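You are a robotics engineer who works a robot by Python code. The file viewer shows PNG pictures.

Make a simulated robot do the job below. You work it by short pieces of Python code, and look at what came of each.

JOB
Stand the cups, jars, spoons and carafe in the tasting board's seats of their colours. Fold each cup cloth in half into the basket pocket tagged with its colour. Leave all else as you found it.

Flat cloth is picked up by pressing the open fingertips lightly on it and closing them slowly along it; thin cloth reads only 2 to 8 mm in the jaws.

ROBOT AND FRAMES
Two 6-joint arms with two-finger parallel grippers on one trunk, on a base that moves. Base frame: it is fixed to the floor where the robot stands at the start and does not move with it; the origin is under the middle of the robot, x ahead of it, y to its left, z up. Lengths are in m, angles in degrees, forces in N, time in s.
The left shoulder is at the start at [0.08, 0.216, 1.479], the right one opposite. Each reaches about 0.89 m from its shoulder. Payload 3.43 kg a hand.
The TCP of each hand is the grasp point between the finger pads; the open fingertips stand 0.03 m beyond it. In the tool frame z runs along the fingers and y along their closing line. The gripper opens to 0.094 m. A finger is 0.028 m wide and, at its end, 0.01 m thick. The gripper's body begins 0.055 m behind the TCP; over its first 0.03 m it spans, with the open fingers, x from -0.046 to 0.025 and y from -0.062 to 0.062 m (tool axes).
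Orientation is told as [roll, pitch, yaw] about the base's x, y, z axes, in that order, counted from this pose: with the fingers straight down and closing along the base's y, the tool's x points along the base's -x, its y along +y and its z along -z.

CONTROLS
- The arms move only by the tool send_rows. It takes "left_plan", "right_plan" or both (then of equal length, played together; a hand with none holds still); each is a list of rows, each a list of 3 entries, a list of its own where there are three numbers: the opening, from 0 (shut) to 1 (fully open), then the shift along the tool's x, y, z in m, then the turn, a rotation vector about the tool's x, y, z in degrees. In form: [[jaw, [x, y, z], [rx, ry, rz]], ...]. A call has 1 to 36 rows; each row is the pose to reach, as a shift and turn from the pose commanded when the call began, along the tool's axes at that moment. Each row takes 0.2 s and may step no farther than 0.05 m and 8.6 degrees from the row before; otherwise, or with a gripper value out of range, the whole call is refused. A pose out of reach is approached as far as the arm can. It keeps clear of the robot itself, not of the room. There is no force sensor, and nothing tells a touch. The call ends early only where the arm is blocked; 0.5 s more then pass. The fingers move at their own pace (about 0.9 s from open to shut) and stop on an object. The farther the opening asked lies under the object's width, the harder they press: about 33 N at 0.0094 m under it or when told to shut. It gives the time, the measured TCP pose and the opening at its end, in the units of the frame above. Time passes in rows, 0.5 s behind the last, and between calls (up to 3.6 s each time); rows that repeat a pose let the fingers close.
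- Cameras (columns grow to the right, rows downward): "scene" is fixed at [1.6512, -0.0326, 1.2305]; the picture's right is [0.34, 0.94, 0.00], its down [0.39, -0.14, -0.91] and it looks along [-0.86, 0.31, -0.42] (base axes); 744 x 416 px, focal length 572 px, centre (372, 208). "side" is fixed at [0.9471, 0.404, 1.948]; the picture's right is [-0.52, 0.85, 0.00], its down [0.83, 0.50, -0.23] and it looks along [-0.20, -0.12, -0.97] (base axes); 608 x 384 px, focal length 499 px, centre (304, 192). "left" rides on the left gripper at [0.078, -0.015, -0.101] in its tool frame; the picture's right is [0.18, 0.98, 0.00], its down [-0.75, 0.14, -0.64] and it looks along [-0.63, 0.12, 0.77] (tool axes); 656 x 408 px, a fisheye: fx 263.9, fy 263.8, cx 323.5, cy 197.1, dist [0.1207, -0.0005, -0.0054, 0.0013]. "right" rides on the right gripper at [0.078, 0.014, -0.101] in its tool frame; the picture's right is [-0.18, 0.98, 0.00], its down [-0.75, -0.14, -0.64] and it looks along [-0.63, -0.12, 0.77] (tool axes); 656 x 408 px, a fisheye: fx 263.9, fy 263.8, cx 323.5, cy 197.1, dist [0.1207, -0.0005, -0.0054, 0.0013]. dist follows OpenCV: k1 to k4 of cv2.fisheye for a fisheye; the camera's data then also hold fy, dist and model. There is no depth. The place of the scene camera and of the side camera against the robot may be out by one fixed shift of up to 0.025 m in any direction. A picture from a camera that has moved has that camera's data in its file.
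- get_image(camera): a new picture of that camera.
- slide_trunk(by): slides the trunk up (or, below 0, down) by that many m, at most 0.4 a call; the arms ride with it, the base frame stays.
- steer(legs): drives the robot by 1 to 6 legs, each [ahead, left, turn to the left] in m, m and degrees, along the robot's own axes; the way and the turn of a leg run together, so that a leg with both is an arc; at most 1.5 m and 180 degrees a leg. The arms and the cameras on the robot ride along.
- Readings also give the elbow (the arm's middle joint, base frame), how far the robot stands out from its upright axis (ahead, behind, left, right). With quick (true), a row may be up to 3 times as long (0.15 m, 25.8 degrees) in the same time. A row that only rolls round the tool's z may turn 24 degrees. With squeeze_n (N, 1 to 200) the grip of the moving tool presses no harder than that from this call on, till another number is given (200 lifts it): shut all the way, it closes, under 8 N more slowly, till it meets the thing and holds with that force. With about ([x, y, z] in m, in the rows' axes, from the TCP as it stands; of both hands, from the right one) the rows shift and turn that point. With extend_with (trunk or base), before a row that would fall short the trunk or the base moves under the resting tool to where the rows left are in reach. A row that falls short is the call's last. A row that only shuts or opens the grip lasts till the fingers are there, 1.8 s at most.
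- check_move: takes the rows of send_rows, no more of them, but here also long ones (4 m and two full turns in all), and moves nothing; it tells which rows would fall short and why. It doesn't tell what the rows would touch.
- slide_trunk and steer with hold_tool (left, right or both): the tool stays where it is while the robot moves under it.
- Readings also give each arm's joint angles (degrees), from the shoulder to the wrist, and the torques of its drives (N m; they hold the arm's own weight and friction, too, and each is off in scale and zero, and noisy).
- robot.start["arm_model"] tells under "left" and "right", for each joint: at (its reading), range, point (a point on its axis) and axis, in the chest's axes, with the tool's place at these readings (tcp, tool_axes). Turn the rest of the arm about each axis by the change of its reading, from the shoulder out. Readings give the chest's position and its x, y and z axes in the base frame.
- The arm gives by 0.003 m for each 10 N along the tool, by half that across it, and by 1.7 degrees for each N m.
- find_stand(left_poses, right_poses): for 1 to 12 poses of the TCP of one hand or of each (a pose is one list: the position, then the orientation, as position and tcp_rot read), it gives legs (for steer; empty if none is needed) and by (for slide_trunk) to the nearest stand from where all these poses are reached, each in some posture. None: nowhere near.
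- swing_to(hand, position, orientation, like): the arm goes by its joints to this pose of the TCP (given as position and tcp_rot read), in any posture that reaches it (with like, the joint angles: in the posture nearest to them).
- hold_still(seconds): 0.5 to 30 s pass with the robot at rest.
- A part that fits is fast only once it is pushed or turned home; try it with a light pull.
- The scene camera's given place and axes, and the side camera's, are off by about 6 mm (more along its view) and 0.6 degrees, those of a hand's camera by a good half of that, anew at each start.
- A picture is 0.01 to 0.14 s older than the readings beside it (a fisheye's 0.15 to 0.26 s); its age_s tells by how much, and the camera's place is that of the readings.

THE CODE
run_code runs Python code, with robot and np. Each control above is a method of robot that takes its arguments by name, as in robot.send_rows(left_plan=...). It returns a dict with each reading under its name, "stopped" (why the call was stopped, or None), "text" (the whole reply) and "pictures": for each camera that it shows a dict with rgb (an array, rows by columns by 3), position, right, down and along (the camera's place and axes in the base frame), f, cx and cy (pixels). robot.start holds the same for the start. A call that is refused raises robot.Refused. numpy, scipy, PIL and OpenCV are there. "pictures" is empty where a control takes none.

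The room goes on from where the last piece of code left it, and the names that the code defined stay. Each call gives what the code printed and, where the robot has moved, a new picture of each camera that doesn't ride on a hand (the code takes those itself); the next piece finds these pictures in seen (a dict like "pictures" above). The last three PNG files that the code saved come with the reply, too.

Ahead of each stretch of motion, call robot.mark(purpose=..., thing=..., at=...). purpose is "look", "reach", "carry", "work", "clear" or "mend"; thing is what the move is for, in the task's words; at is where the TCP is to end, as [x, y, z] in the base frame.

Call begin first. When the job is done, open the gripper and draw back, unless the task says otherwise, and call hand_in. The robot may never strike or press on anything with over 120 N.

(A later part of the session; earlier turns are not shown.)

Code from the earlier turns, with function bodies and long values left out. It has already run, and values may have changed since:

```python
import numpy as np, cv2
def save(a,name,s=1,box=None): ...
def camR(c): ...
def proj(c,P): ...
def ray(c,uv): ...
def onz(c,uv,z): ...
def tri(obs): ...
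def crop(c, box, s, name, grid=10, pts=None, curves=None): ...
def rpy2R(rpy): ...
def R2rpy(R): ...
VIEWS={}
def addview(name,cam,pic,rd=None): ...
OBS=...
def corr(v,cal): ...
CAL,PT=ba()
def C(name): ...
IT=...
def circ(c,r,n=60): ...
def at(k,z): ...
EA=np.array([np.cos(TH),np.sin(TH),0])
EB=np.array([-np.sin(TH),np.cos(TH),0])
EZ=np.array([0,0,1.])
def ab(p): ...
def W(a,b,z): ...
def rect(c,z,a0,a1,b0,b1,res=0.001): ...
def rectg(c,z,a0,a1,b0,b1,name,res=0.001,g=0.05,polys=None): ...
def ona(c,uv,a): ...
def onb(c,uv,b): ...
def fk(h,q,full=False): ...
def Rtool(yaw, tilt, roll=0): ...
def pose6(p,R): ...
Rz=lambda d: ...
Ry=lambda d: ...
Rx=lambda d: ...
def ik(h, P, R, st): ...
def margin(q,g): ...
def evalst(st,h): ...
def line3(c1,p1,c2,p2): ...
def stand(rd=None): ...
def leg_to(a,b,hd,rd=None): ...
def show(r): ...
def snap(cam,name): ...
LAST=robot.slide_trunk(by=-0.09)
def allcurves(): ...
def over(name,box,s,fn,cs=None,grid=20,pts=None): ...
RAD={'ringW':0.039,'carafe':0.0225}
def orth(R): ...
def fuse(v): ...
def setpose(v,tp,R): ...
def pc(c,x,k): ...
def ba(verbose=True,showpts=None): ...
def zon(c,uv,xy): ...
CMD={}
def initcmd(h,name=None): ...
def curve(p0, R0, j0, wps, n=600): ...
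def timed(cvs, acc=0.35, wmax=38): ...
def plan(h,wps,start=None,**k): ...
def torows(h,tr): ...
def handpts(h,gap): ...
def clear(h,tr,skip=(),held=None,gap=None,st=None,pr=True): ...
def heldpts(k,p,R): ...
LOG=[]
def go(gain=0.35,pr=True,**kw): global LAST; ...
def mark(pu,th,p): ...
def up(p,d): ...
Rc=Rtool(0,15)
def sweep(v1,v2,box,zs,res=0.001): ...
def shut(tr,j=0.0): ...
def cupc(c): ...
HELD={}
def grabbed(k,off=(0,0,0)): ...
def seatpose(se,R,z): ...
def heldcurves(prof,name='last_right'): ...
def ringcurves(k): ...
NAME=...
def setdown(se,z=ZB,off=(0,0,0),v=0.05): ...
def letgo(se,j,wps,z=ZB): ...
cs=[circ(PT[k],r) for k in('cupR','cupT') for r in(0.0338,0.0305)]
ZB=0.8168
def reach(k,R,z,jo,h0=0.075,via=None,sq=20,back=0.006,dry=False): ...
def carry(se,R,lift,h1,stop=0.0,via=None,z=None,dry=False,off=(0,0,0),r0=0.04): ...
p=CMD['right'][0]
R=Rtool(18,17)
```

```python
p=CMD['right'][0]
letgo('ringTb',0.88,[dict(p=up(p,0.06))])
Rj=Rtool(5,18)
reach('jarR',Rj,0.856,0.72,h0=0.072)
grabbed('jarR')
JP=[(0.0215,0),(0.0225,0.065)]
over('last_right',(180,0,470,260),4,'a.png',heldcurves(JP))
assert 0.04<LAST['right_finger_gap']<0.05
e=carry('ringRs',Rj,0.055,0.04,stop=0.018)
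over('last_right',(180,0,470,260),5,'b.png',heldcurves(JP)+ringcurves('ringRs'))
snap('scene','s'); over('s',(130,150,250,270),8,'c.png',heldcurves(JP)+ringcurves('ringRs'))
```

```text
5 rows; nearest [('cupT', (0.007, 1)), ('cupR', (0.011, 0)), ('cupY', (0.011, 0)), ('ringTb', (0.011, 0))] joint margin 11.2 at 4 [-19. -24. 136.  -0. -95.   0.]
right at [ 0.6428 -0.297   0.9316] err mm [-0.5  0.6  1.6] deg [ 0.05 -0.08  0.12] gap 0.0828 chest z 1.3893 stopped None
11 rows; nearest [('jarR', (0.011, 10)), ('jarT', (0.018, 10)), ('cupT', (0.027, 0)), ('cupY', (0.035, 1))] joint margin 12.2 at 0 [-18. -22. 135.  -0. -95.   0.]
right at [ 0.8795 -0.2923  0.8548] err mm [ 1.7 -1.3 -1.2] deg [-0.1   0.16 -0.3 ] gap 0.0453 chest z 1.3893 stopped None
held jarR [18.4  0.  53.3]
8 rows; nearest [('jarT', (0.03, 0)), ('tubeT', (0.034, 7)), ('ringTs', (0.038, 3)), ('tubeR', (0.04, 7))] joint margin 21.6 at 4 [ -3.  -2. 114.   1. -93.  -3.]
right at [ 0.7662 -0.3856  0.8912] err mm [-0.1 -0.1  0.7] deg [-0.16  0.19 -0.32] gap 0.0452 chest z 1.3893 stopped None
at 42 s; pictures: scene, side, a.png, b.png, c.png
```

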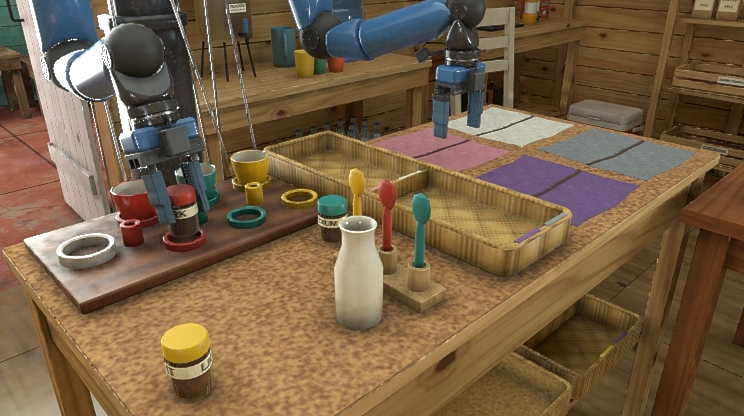

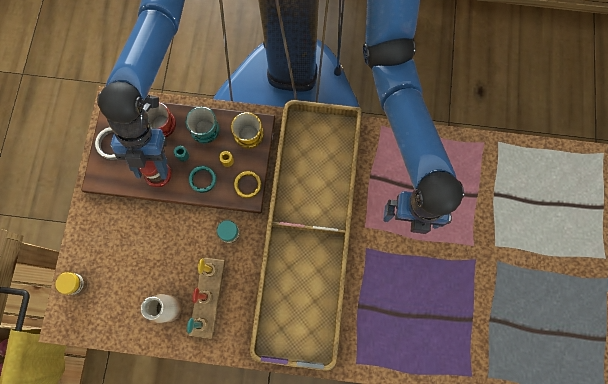

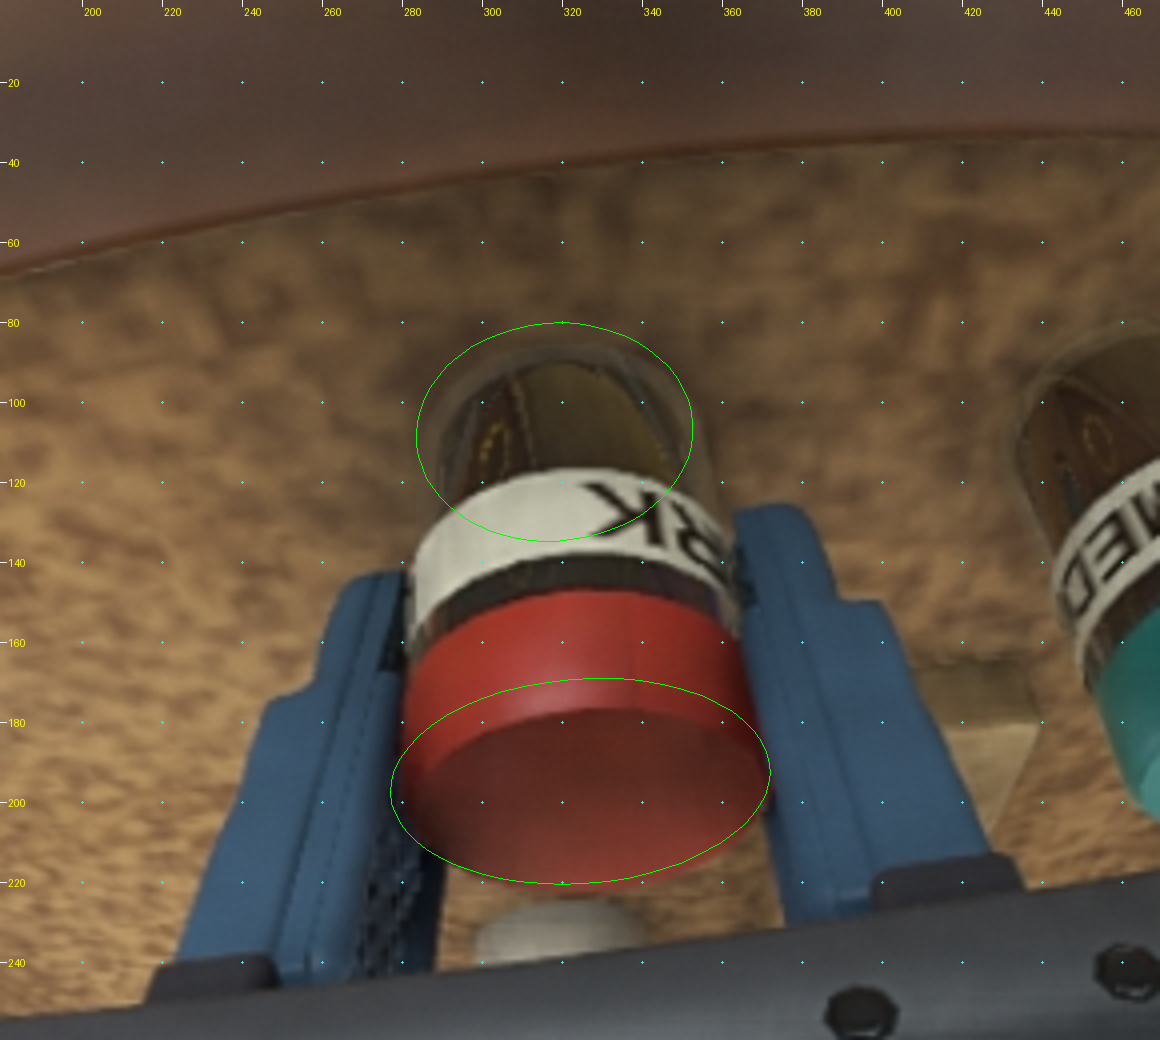

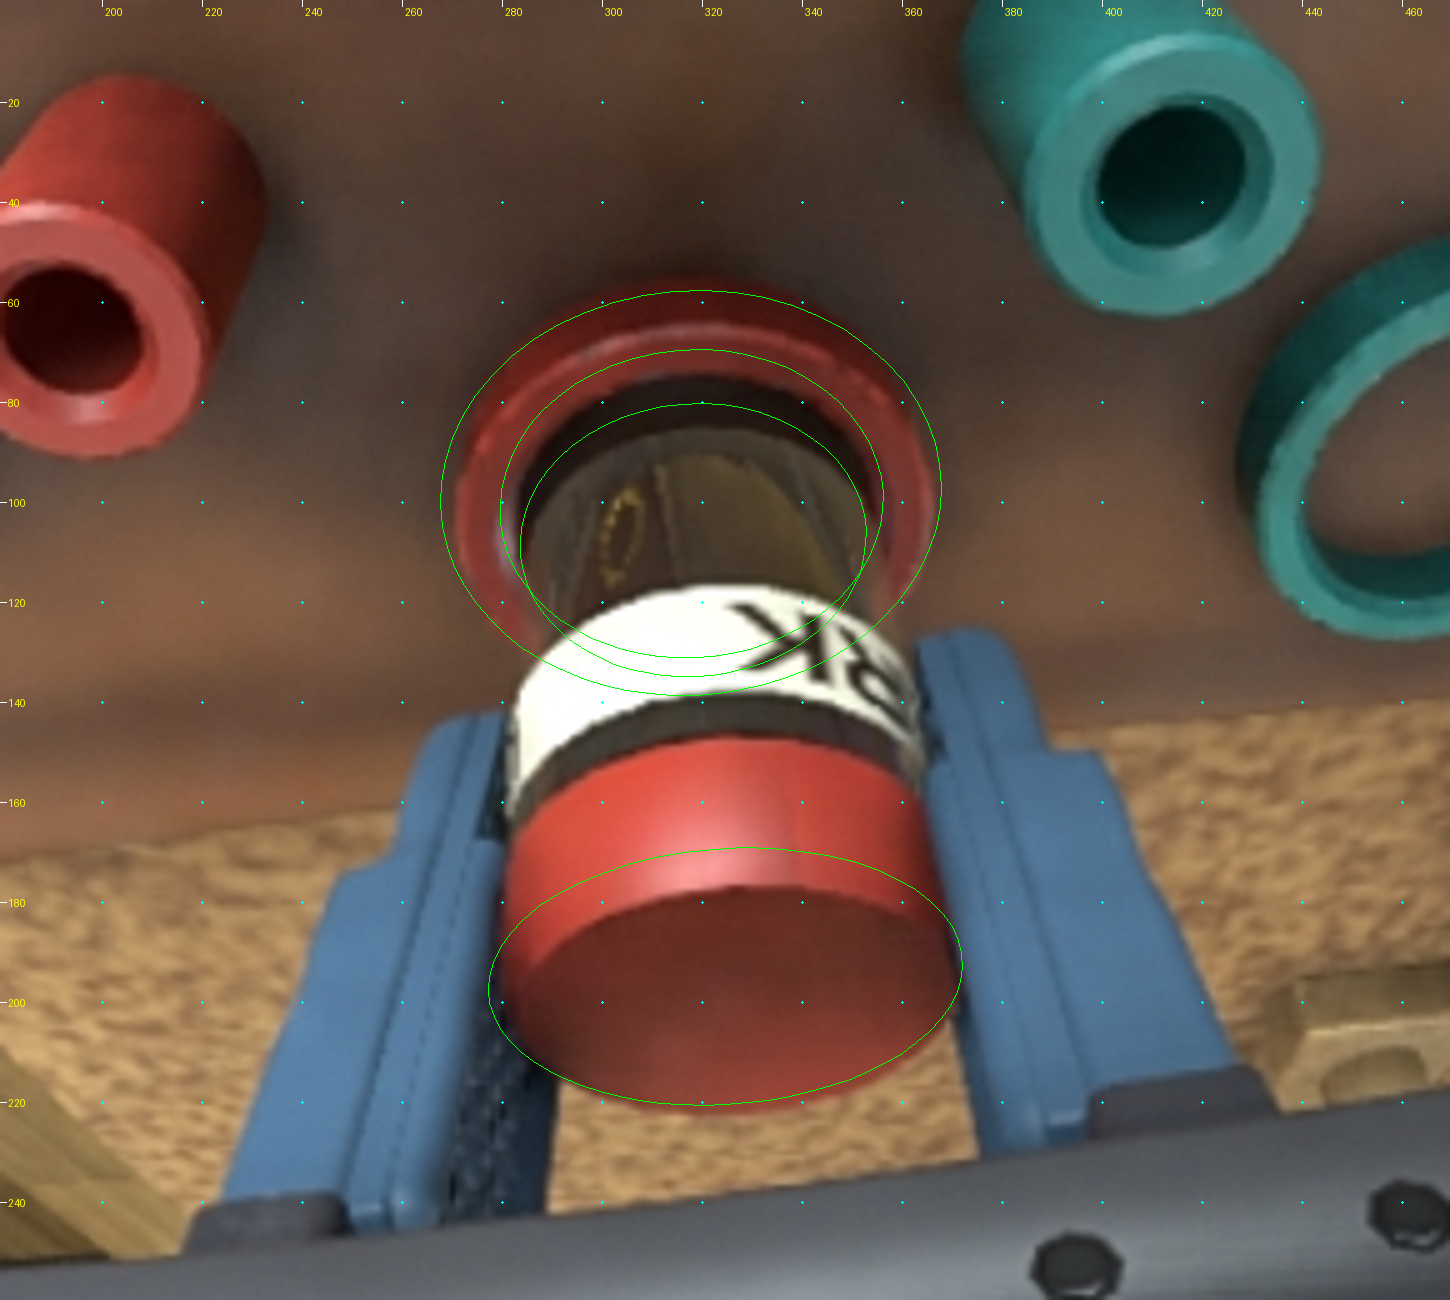

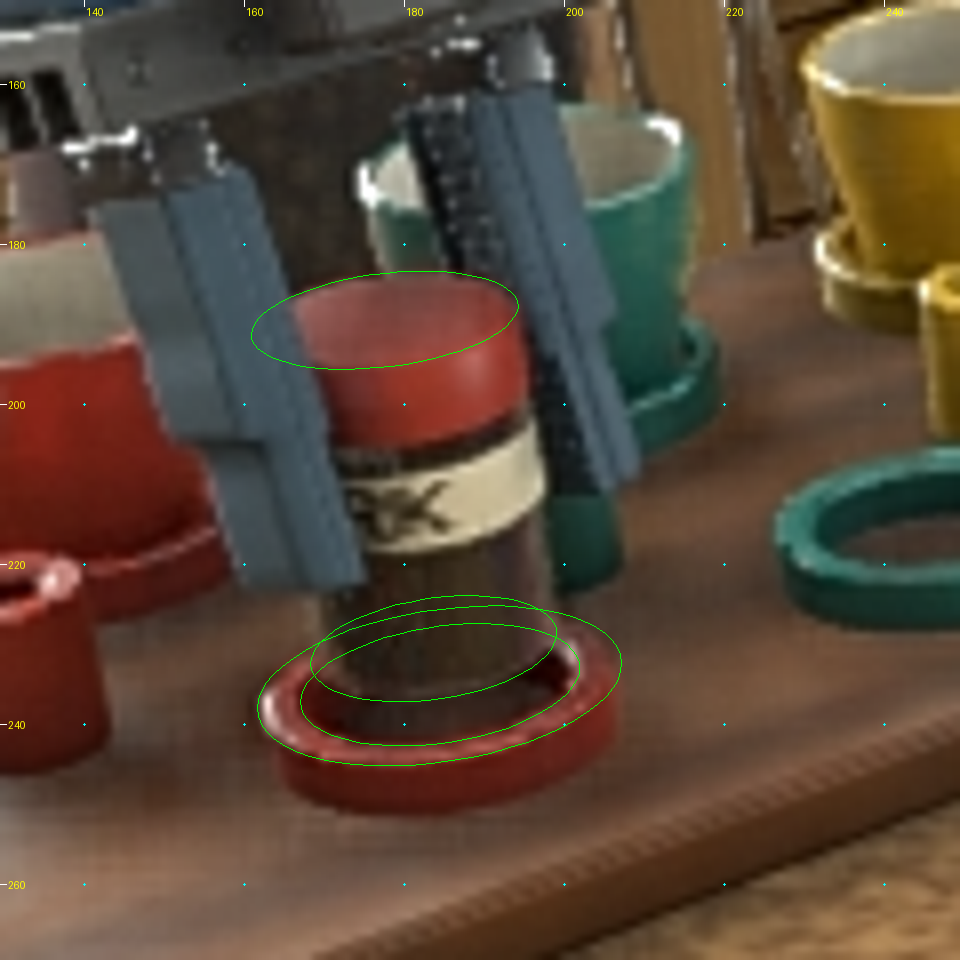

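```python
setdown('ringRs')
over('last_right',(180,0,470,260),3,'a.png',heldcurves(JP)+ringcurves('ringRs'))
assert LOG[-1][2][2]<0.004
p=CMD['right'][0]
letgo('ringRs',0.70,[dict(p=up(p,0.06))])
Rj=Rtool(10,16)
reach('jarT',Rj,0.856,0.72,h0=0.072)
grabbed('jarT')
over('last_right',(180,0,470,260),3,'b.png',heldcurves(JP))
assert 0.04<LAST['right_finger_gap']<0.05
e=carry('ringTs',Rj,0.055,0.04)
over('last_right',(180,0,470,260),4,'c.png',heldcurves(JP)+ringcurves('ringTs'))
```

```text
right at [ 0.7664 -0.3855  0.8712] err mm [-0.  -0.   0.7] deg [-0.07 -0.01 -0.22] gap 0.0452 chest z 1.3898 stopped None
5 rows; nearest [('ringRs', (0.01, 0)), ('jarR', (0.01, 1)), ('tubeT', (0.028, 0)), ('ringTs', (0.032, 0))] joint margin 17.8 at 4 [  2.  -6. 121.   2. -97.  -7.]
right at [ 0.7655 -0.3848  0.9295] err mm [-0.9  0.7 -1.3] deg [-0.06  0.02  0.33] gap 0.0665 chest z 1.3891 stopped None
10 rows; nearest [('jarT', (0.011, 9)), ('jarR', (0.018, 1)), ('spY', (0.043, 9)), ('hospY', (0.045, 9))] joint margin 17.6 at 1 [ -4.  -3. 118.   1. -97.  -3.]
right at [ 0.8811 -0.2013  0.8546] err mm [ 1.  -1.6 -1.4] deg [-0.07 -0.31 -0.15] gap 0.0444 chest z 1.3891 stopped None
held jarT [16.   0.1 53.9]
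10 rows; nearest [('tubeY', (0.028, 9)), ('tubeT', (0.04, 9)), ('spY', (0.042, 0)), ('ringYs', (0.042, 3))] joint margin 19.4 at 5 [-17.  -3. 114.  -2. -96.   6.]
right at [ 0.7658 -0.2808  0.8723] err mm [ 0.2 -0.1 -0. ] deg [-0.03 -0.24 -0.21] gap 0.0444 chest z 1.3891 stopped None
at 51 s; pictures: scene, side, a.png, b.png, c.png
```

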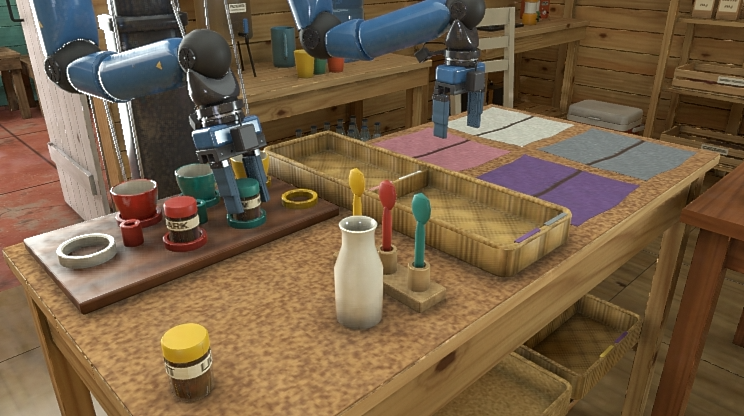

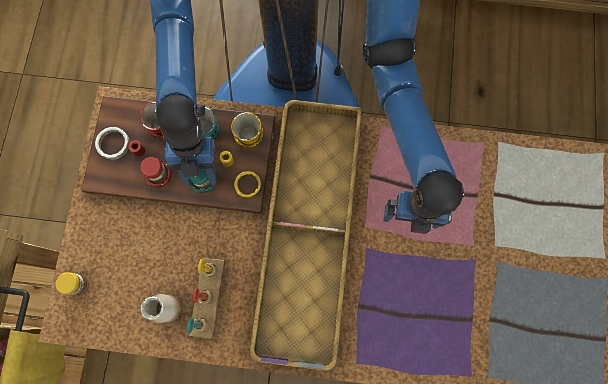

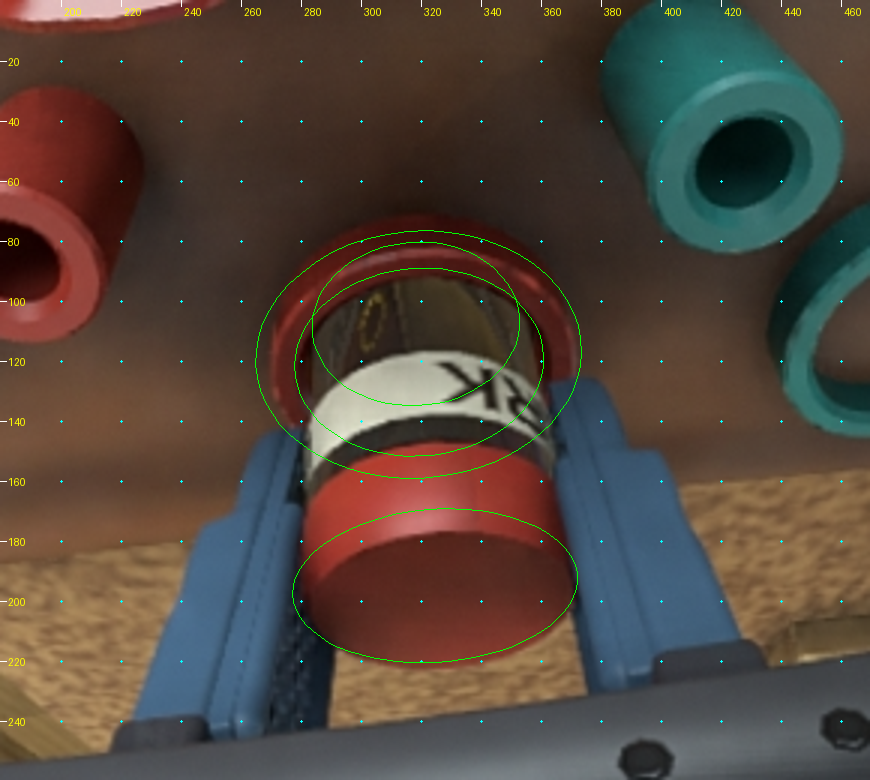

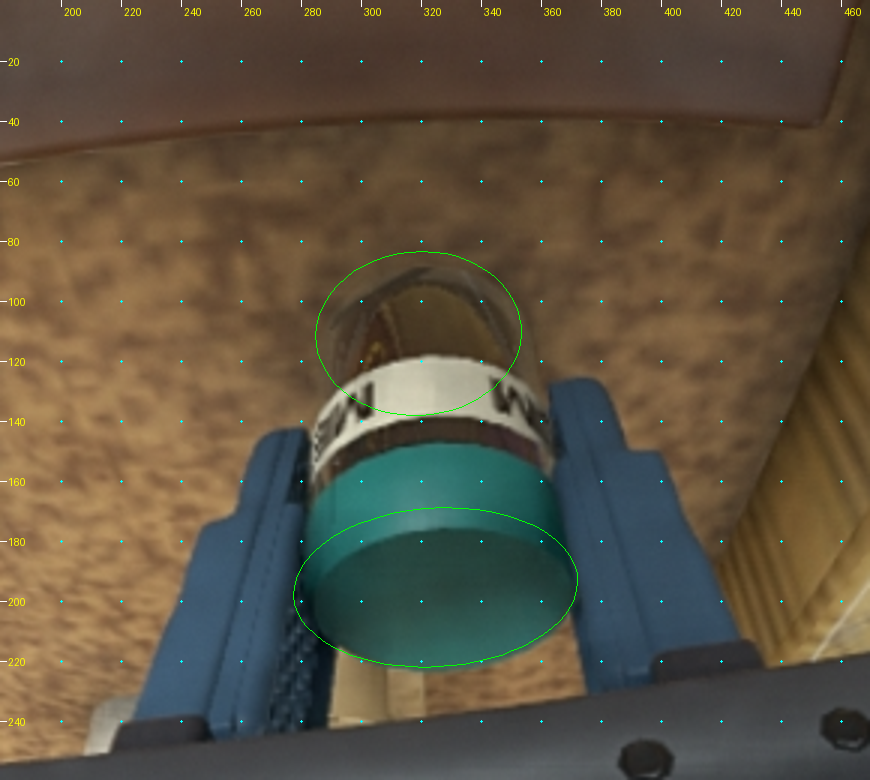

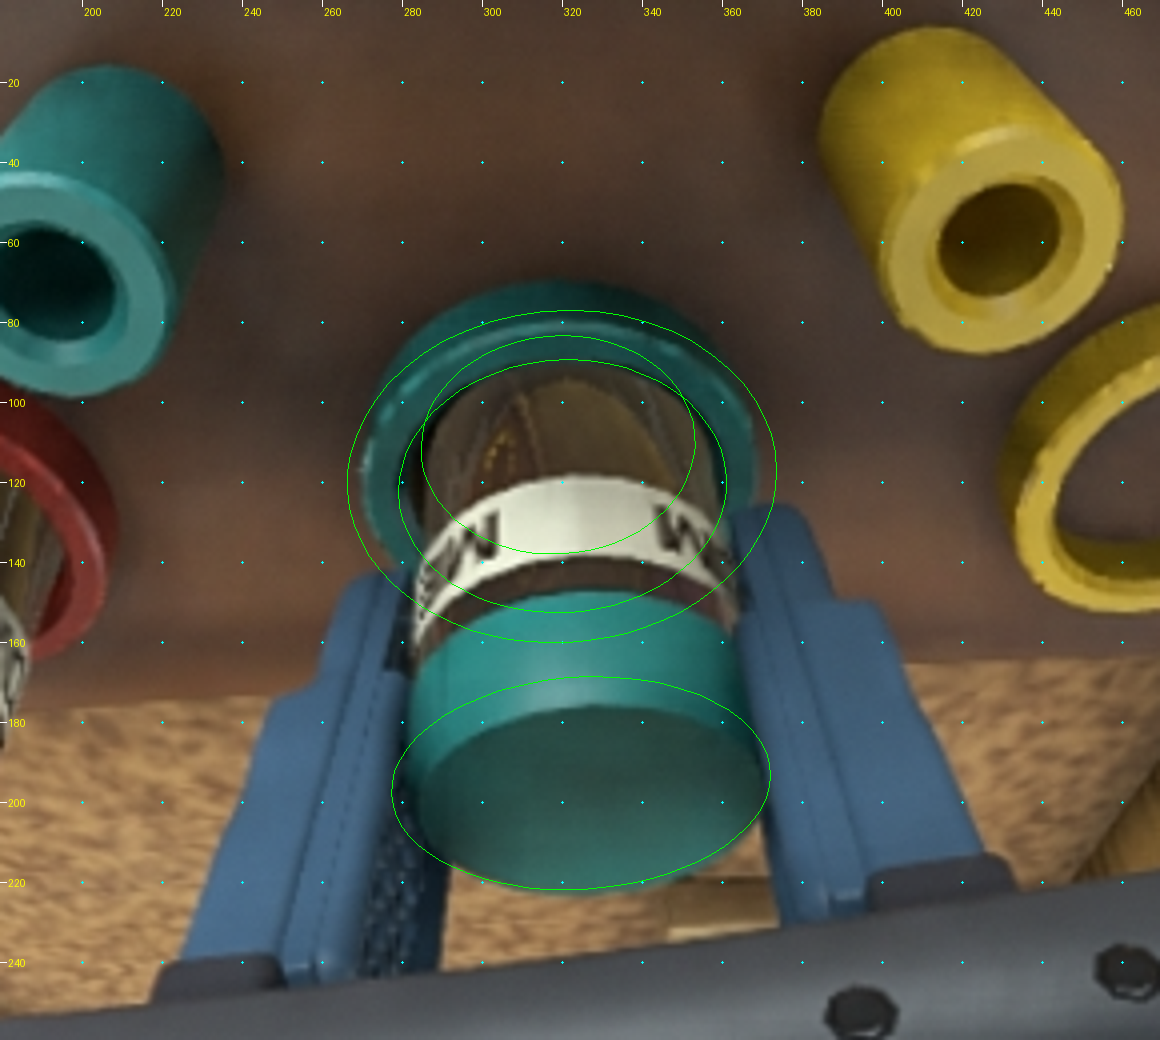

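```python
VIEWS['right4']=VIEWS['last_right']
p=CMD['right'][0]
letgo('ringTs',0.70,[dict(p=up(p,0.062))])
VIEWS['right5']=VIEWS['last_right']
Rj=Rtool(-10,23)
reach('jarY',Rj,0.857,0.72,h0=0.072,via=[dict(p=W(0.88,-0.37,0.94),r=0.1)])
grabbed('jarY')
over('last_right',(180,0,470,260),3,'b.png',heldcurves(JP))
assert 0.04<LAST['right_finger_gap']<0.05
e=carry('ringYs',Rtool(8,23),0.07,0.05,via=[dict(p=W(0.85,-0.26,0.935),r=0.08)])
VIEWS['right6']=VIEWS['last_right']
over('last_right',(100,0,470,260),4,'c.png',heldcurves(JP)+allcurves()[7:])
```

```text
5 rows; nearest [('jarT', (0.01, 1)), ('ringTs', (0.012, 0)), ('tubeY', (0.024, 0)), ('jarR', (0.031, 0))] joint margin 14.9 at 4 [ -16.   -3.  119.   -2. -100.    5.]
right at [ 0.7646 -0.2809  0.9346] err mm [-0.9 -0.2  0.2] deg [-0.11 -0.24  0.35] gap 0.0654 chest z 1.3891 stopped None
13 rows; nearest [('jarY', (0.011, 12)), ('jarT', (0.023, 0)), ('jarR', (0.036, 1)), ('tubeY', (0.065, 0))] joint margin 14.8 at 12 [ 12.  40.  41.   1. -58.  -3.]
right at [ 1.0323 -0.5181  0.8583] err mm [-1.1  0.2  1.3] deg [0.27 0.   0.04] gap 0.0442 chest z 1.3891 stopped None
held jarY [22.4 -0.1 54.7]
17 rows; nearest [('jarT', (0.029, 10)), ('tubeY', (0.039, 16)), ('cupY', (0.043, 16)), ('ringTs', (0.043, 16))] joint margin 19.2 at 0 [ 12.  39.  45.   1. -61.  -3.]
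right at [ 0.7654 -0.1756  0.8762] err mm [1.5 0.4 1. ] deg [ 0.05  0.17 -0.01] gap 0.0442 chest z 1.3891 stopped None
at 61 s; pictures: scene, side, b.png, c.png
```

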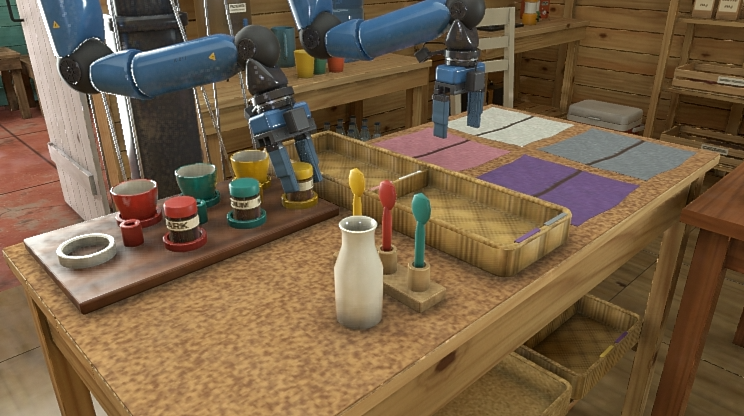

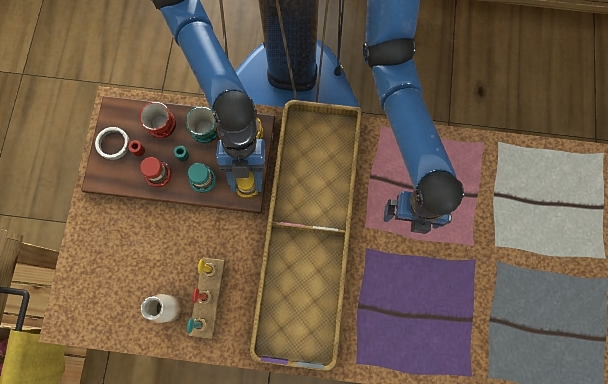

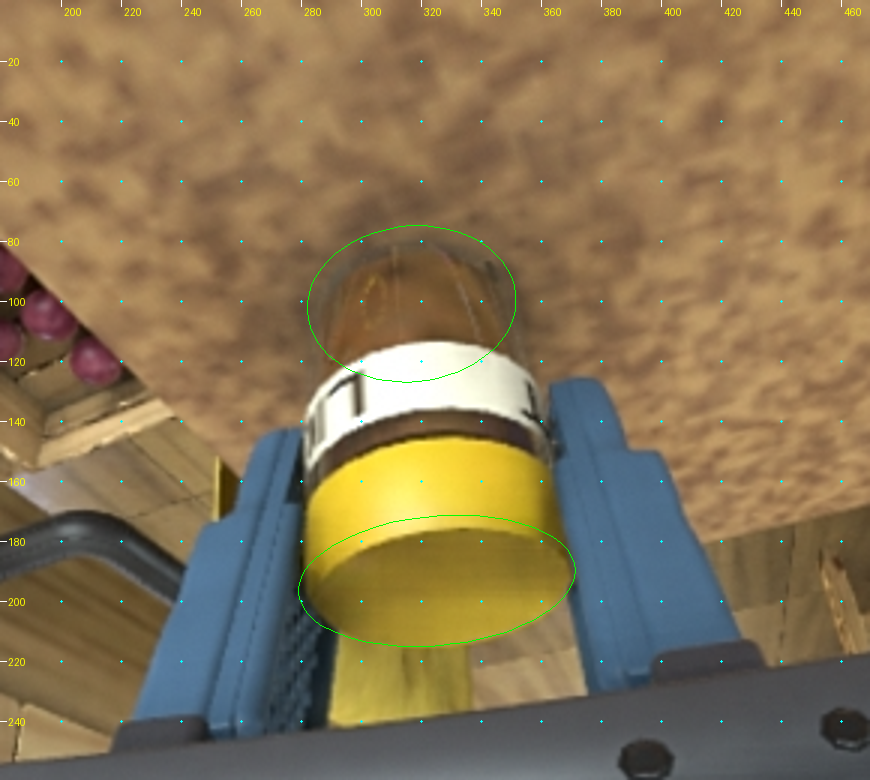

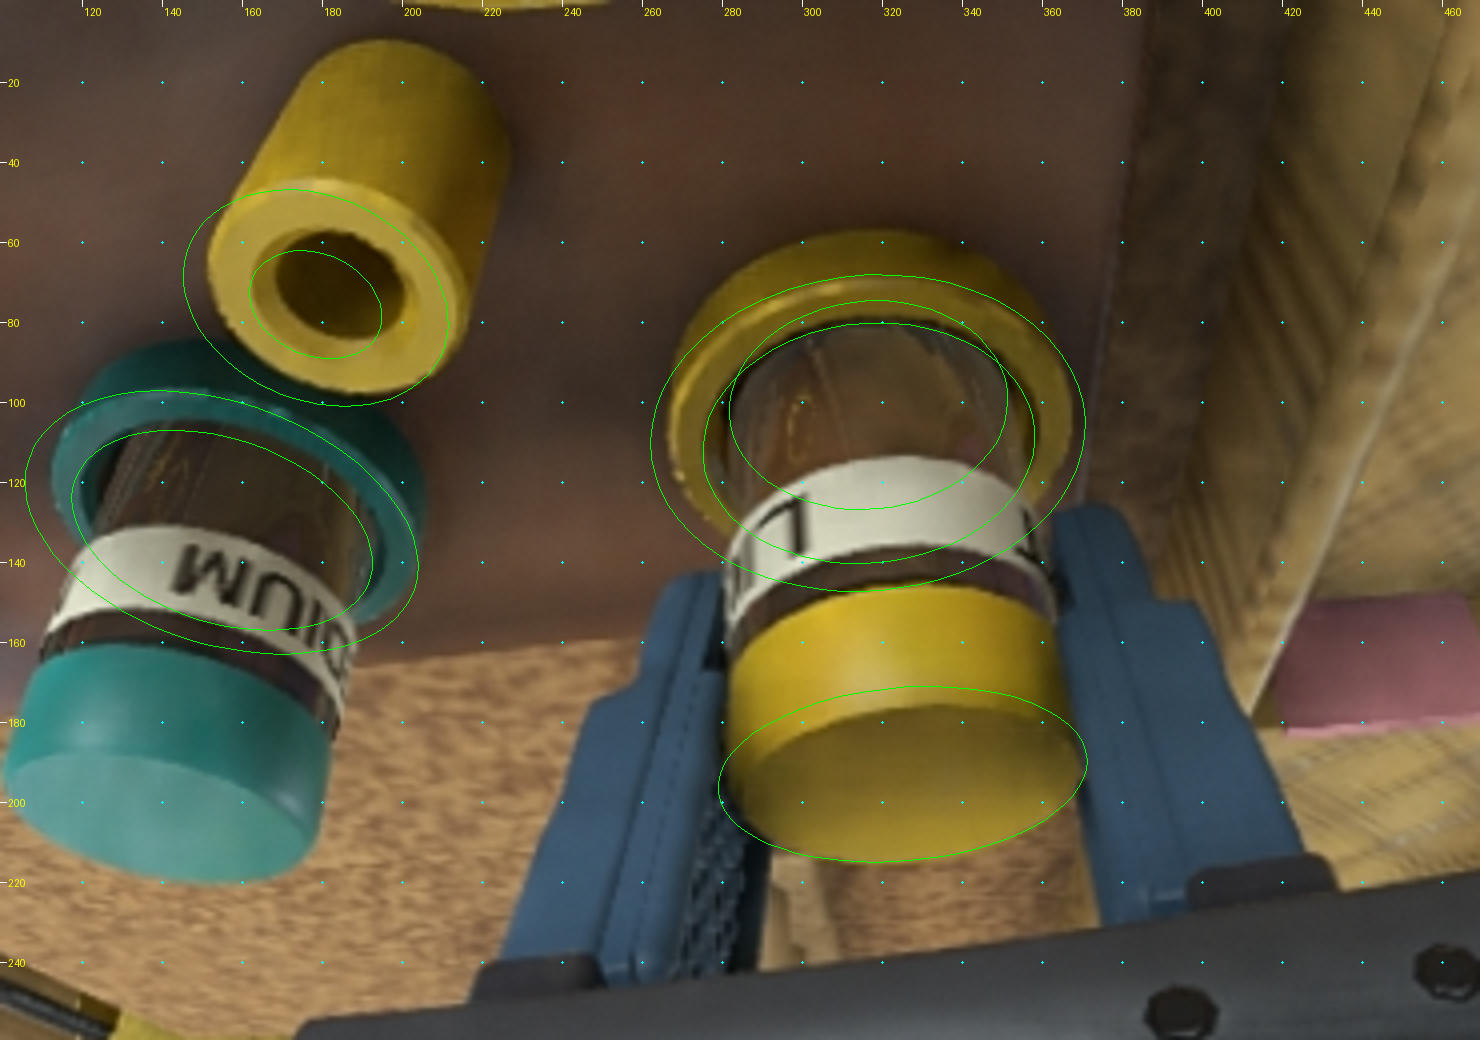

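```python
p=CMD['right'][0]
letgo('ringYs',0.70,[dict(p=up(p,0.06))])
VIEWS['right7']=VIEWS['last_right']
crop(VIEWS['right4'],(20,0,480,150),3.8,'a.png',20)
crop(VIEWS['right5'],(20,0,480,200),3.8,'b.png',20)
crop(VIEWS['right7'],(20,0,480,260),3.8,'c.png',20)
```

```text
5 rows; nearest [('jarY', (0.01, 2)), ('ringYs', (0.014, 0)), ('jarT', (0.032, 1)), ('ringTs', (0.033, 0))] joint margin 21.6 at 4 [-35.  -0. 115. -10. -93.  23.]
right at [ 0.7655 -0.1763  0.9363] err mm [ 1.6 -0.3  1.2] deg [ 0.16  0.15 -0.04] gap 0.0656 chest z 1.3891 stopped None
at 63 s; pictures: scene, side, a.png, b.png, c.png
```

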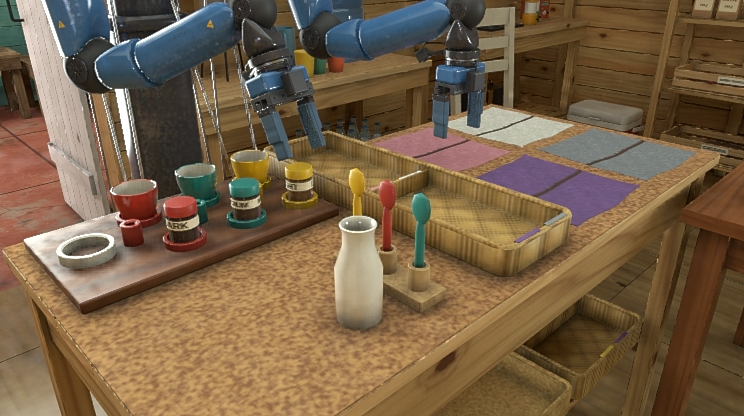

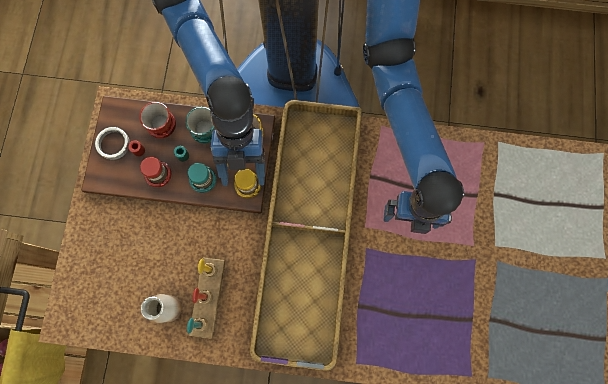

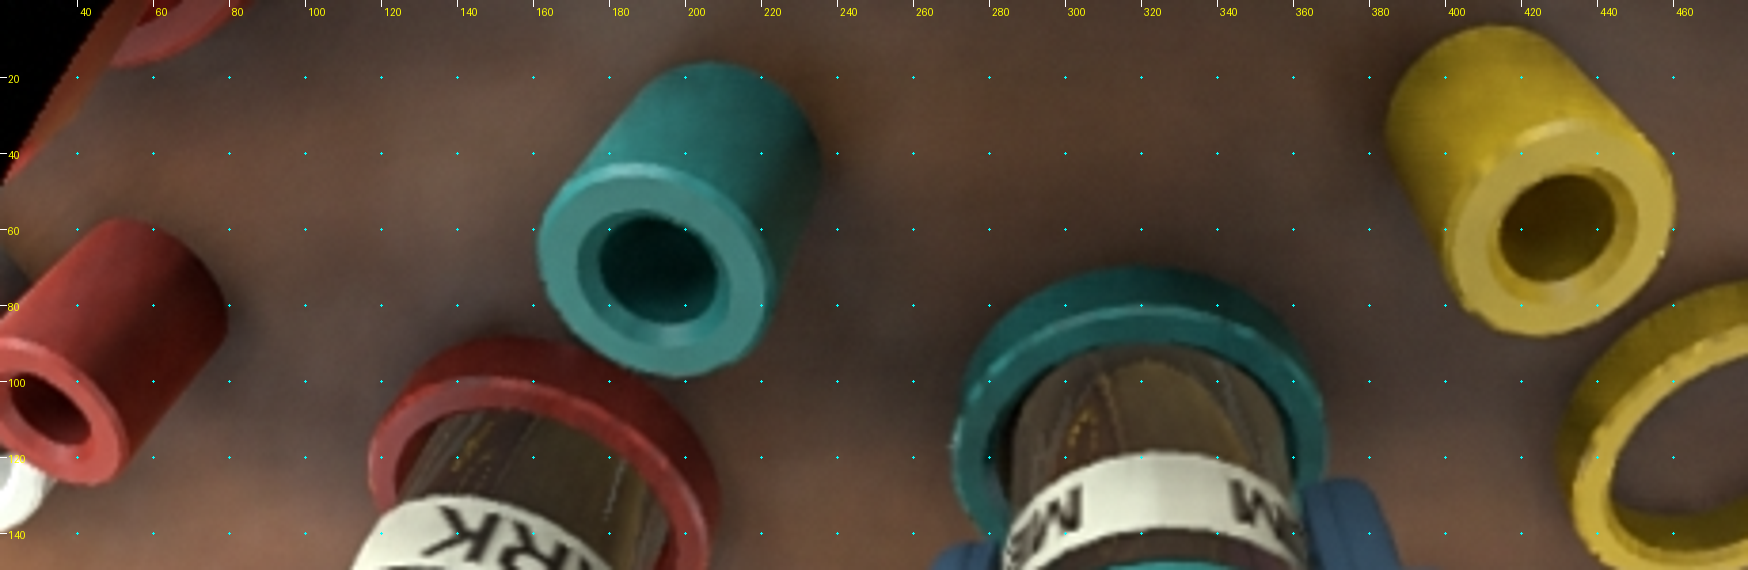

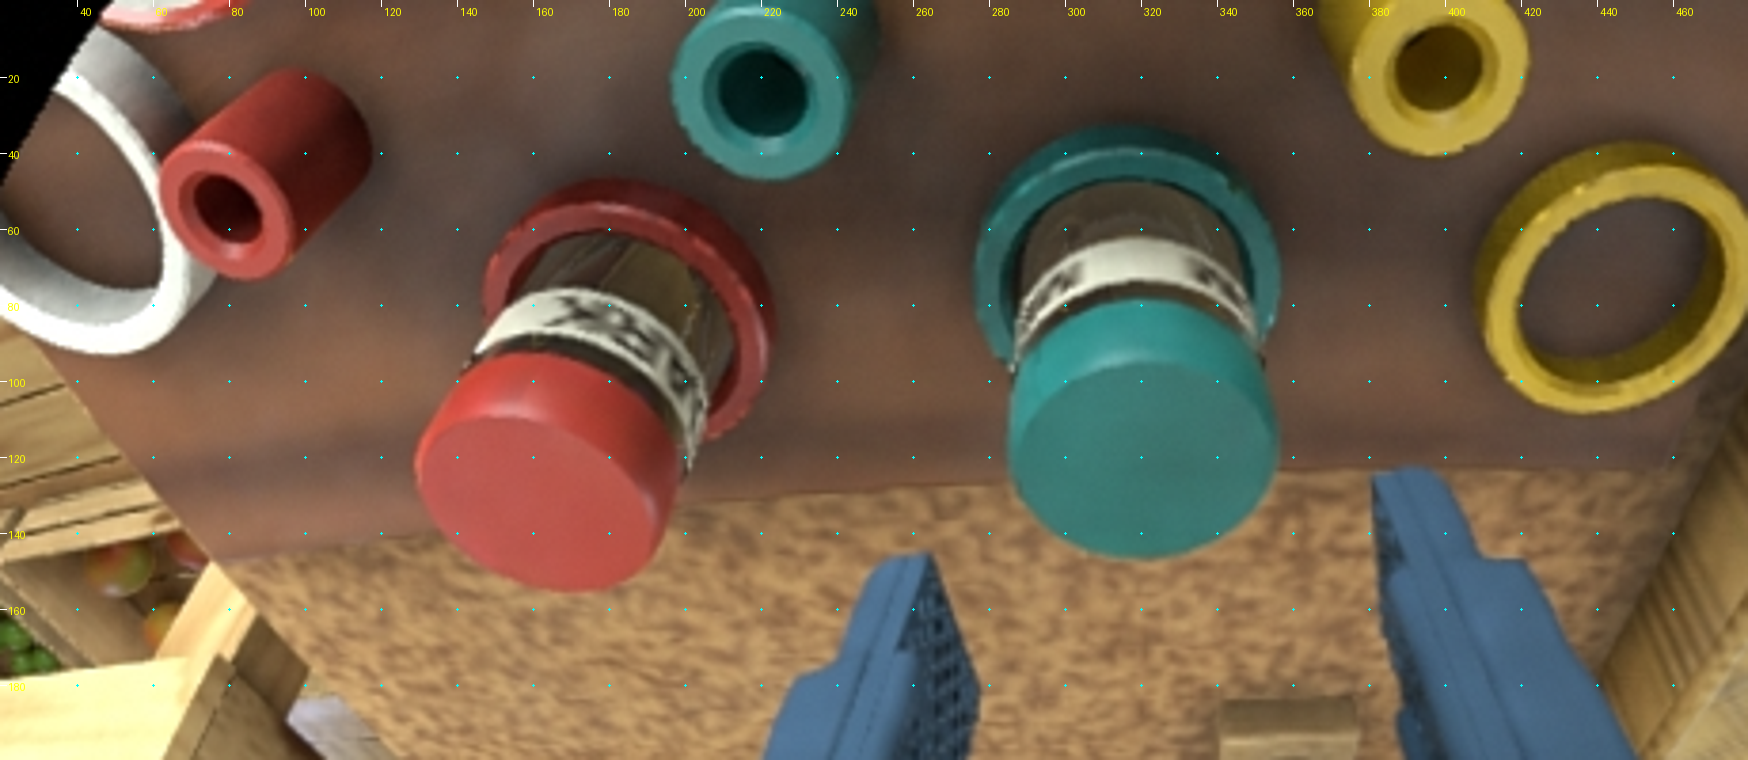

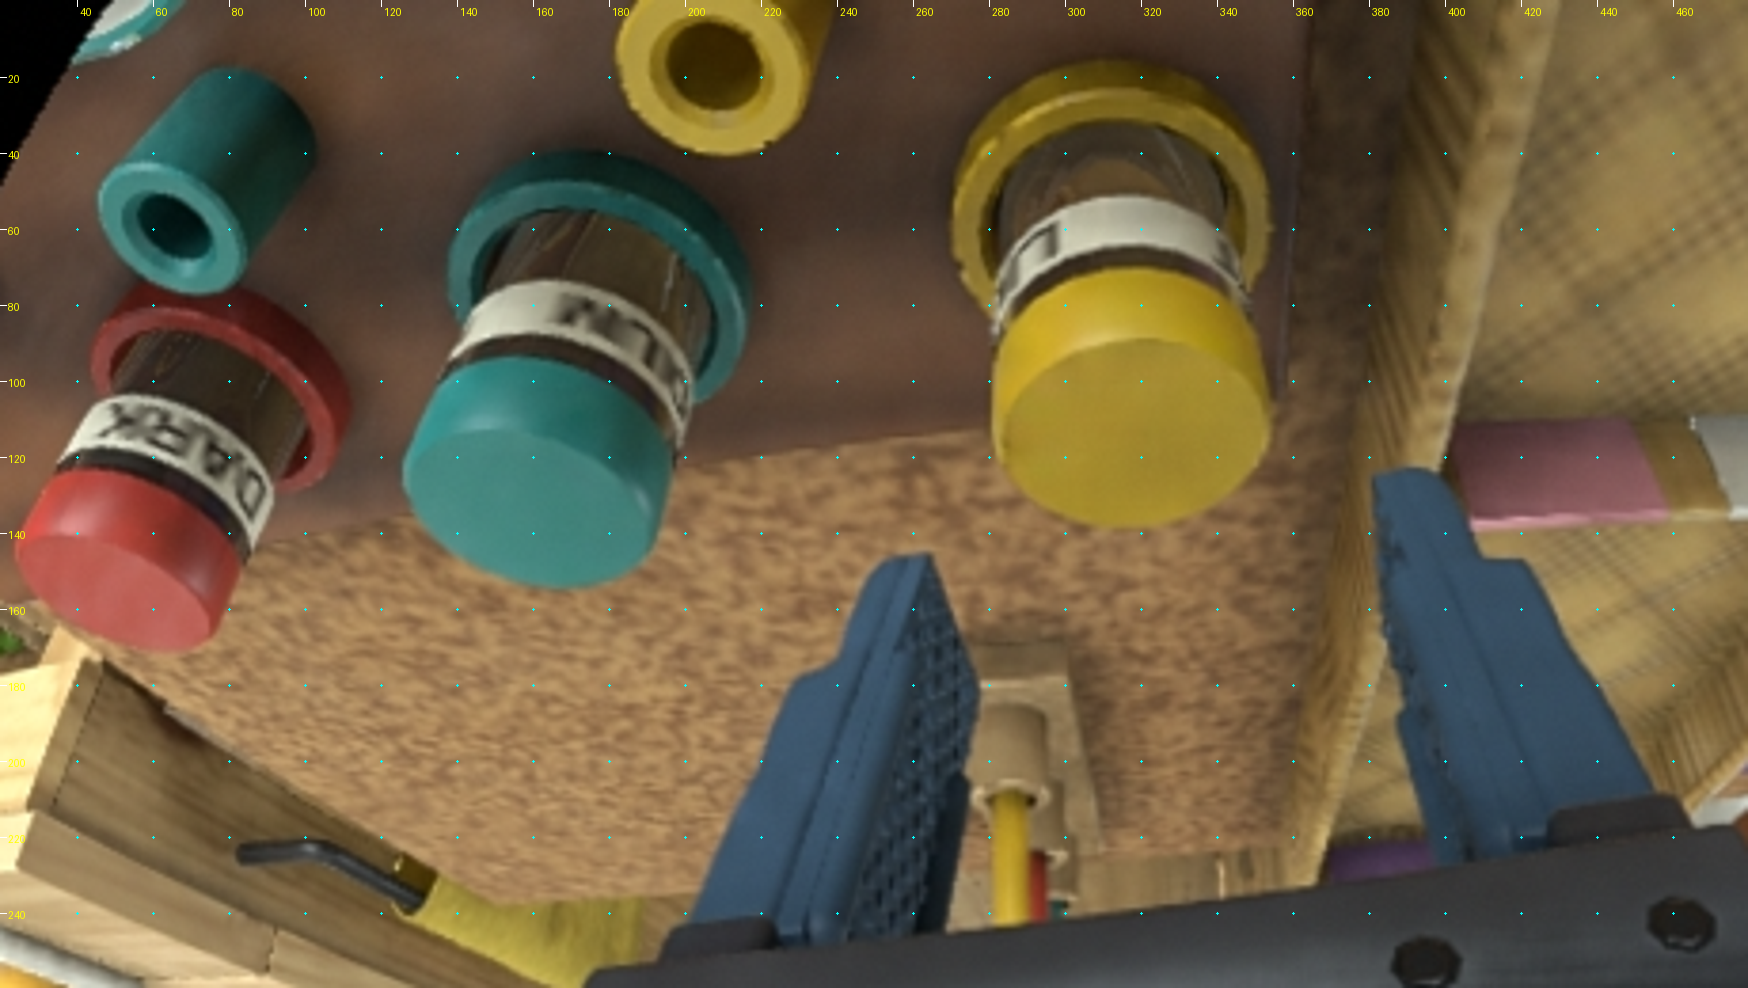

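```python
for k in 'RTY': RAD['tube'+k]=0.009
OBS['tubeT'].update(right4=(192.1,72.4),right5=(220,24.8),right7=(64.8,60.3))
OBS['tubeY'].update(right4=(430.7,61.3),right5=(398.8,18.4),right6=(183.9,72.8),right7=(207,17.5))
OBS['tubeR'].update(right4=(31.9,108.2),right5=(78.7,55.2))
CAL,PTn=ba(); PT.update(PTn)
for k in('spY','spR','spT','hoT','hoR'): PT[k]=tri([(C('scene0'),IT[k][0]),(C('side0'),IT[k][1])])[0]; print(k,ab(PT[k]).round(4))
PT['hoY']=tri([(C('right2'),(319.2,190.8)),(C('right1'),(319.3,150.8)),(C('left1'),(33.8,174.5)),(C('right7'),(285,209.5))]); print(ab(PT['hoY'][0]),PT['hoY'][1]); PT['hoY']=PT['hoY'][0]
def spoon(k,top=0.9455):
    c=PT[k]; t=np.linspace(0,2*np.pi,40)
    o=[np.array([at(k,0.924)+0.014*np.cos(x)*EA+0.0215*np.sin(x)*EZ for x in t]),np.array([at(k,0.924)+0.005*np.cos(x)*EB+0.0215*np.sin(x)*EZ for x in t])]
    return o+[circ(at(k,z),0.006) for z in(0.85,0.88,0.9)]
cs=sum([spoon(k) for k in('spY','spR','spT')],[])
over('left1',(0,135,100,285),9,'a.png',cs,10); over('right1',(290,115,360,245),10,'b.png',cs,10); over('scene0',(335,160,450,315),9,'c.png',cs,10)
```

```text
left0 [-0.3  0.1  0.3] [-0.02 -0.01  0.05]
right0 [ 0.5  0.3 -0.1] [-0.02 -0.02 -0.02]
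left1 [0.1 0.  0. ] [ 0.01 -0.   -0.02]
right1 [1.1 0.4 0.2] [ 0.02 -0.03  0.05]
left2 [-0.  -0.1 -0. ] [-0. -0. -0.]
right2 [-0.1 -0.3 -0.2] [-0.03  0.01 -0.02]
right4 [-0.6 -0.6  2.9] [-0.04  0.01 -0.  ]
right5 [-0.4  0.3 -3.1] [ 0.05  0.01 -0.01]
right6 [ 1.3 -0.8  1.3] [-0.02 -0.    0.02]
right7 [-1.4  0.5 -2.9] [ 0.06  0.03 -0.03]
ctrl scene0 left0 [ 1.2 -0. ]
ctrl scene0 left0 [ 0.9 -0.1]
ctrl side0 left0 [-0.9 -0.1]
ctrl side0 right0 [-1.1 -0.6]
ctrl left0 left0 [-1.8 -0.5]
ctrl left0 left0 [-1.3 -1.2]
ctrl right0 right0 [-2.6  0.6]
ctrl right0 right0 [-2.  -1.4]
w 0.013127049886466725 {'c_': 0.8007, 'ring': 0.8277, 'tube': 0.8479, 'bd': 0.8148, 'cup': 0.8546, 'jar': 0.8633}
scene [-0.7  2.6 -2.3] [-0.13 -0.03  0.08]
side [ 2.1 -0.7 -0.5] [ 0.15 -0.03 -0.01]
left [2.2 0.1 3.3] [ 0.15 -0.12  0.39]
right [-0.6  1.5 -3.7] [ 0.27  0.02 -0.28]
ringW [ 0.7068 -0.5035  0.8312] [1.1 0.9 0.9] moved [ 0.7 -0.1  0.1]
ringRb [ 0.6448 -0.402   0.8275] [1.  0.8 0.7] moved [ 0.7 -0.2  0.1]
ringTb [ 0.6444 -0.2975  0.8277] [0.9 0.7 0.7] moved [ 0.6 -0.1  0.1]
ringYb [ 0.6441 -0.193   0.8277] [0.9 0.7 0.7] moved [ 0.5 -0.1  0.1]
ringRs [ 0.7659 -0.3856  0.8277] [0.9 0.7 0.7] moved [ 0.6 -0.   0.1]
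ringTs [ 0.7657 -0.2807  0.8278] [0.9 0.7 0.7] moved [ 0.7 -0.   0.2]
ringYs [ 0.7651 -0.176   0.8278] [1.  0.7 0.7] moved [0.5 0.  0.1]
tubeR [ 0.7142 -0.4416  0.8479] [0.9 0.7 0.7] moved [ 0.8 -0.2  0.2]
tubeT [ 0.714  -0.3372  0.848 ] [0.7 0.6 0.7] moved [ 1.2 -0.3  0.4]
tubeY [ 0.7138 -0.232   0.8478] [0.6 0.5 0.6] moved [0.7 0.4 0.1]
bdNW [ 0.5897 -0.5559  0.815 ] [1.3 1.  0.8] moved [ 0.8 -0.2  0.1]
bdSW [ 0.8244 -0.5554  0.8148] [1.1 0.9 0.8] moved [ 0.8 -0.   0.1]
bdNE [ 0.5878 -0.1405  0.8148] [0.9 0.8 0.8] moved [0.4 0.1 0.1]
t_NW [ 0.5584 -0.5819  0.7948] [1.6 1.1 1.1] moved [ 0.8 -0.2  0.1]
cupR [ 0.9237 -0.5142  0.8547] [1.1 0.9 0.7] moved [0.8 0.  0.2]
cupY [ 0.9017 -0.3931  0.8547] [0.9 0.7 0.7] moved [0.7 0.  0.2]
cupT [ 1.0379 -0.4089  0.8546] [1.1 0.9 0.7] moved [0.8 0.1 0.2]
jarR [ 0.8784 -0.2909  0.8633] [0.9 0.7 0.7] moved [0.6 0.1 0.2]
jarY [ 1.0343 -0.5182  0.8633] [1.2 0.9 0.7] moved [0.9 0.1 0.2]
jarT [ 0.8807 -0.1996  0.8634] [0.7 0.6 0.7] moved [0.5 0.1 0.2]
carafe [ 1.0609 -0.3107  0.9256] [1.  0.9 0.8] moved [0.7 0.2 0.3]
bdSE [ 0.8226 -0.1385  0.8148] [0.7 0.7 0.9] moved [0.4 0.2 0.1]
spY [ 0.9676 -0.2283  0.9278]
spR [ 1.0257 -0.2288  0.9271]
spT [ 1.084  -0.2297  0.9271]
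hoT [ 1.0843 -0.229   0.8488]
hoR [ 1.0266 -0.2285  0.8496]
[ 0.96476956 -0.22668088  0.8518033 ] [[-0.2, 1.2], [0.5, 1.7], [-1.2, -1.4], [1.0, -1.7]]
at 63 s; pictures: a.png, b.png, c.png
```

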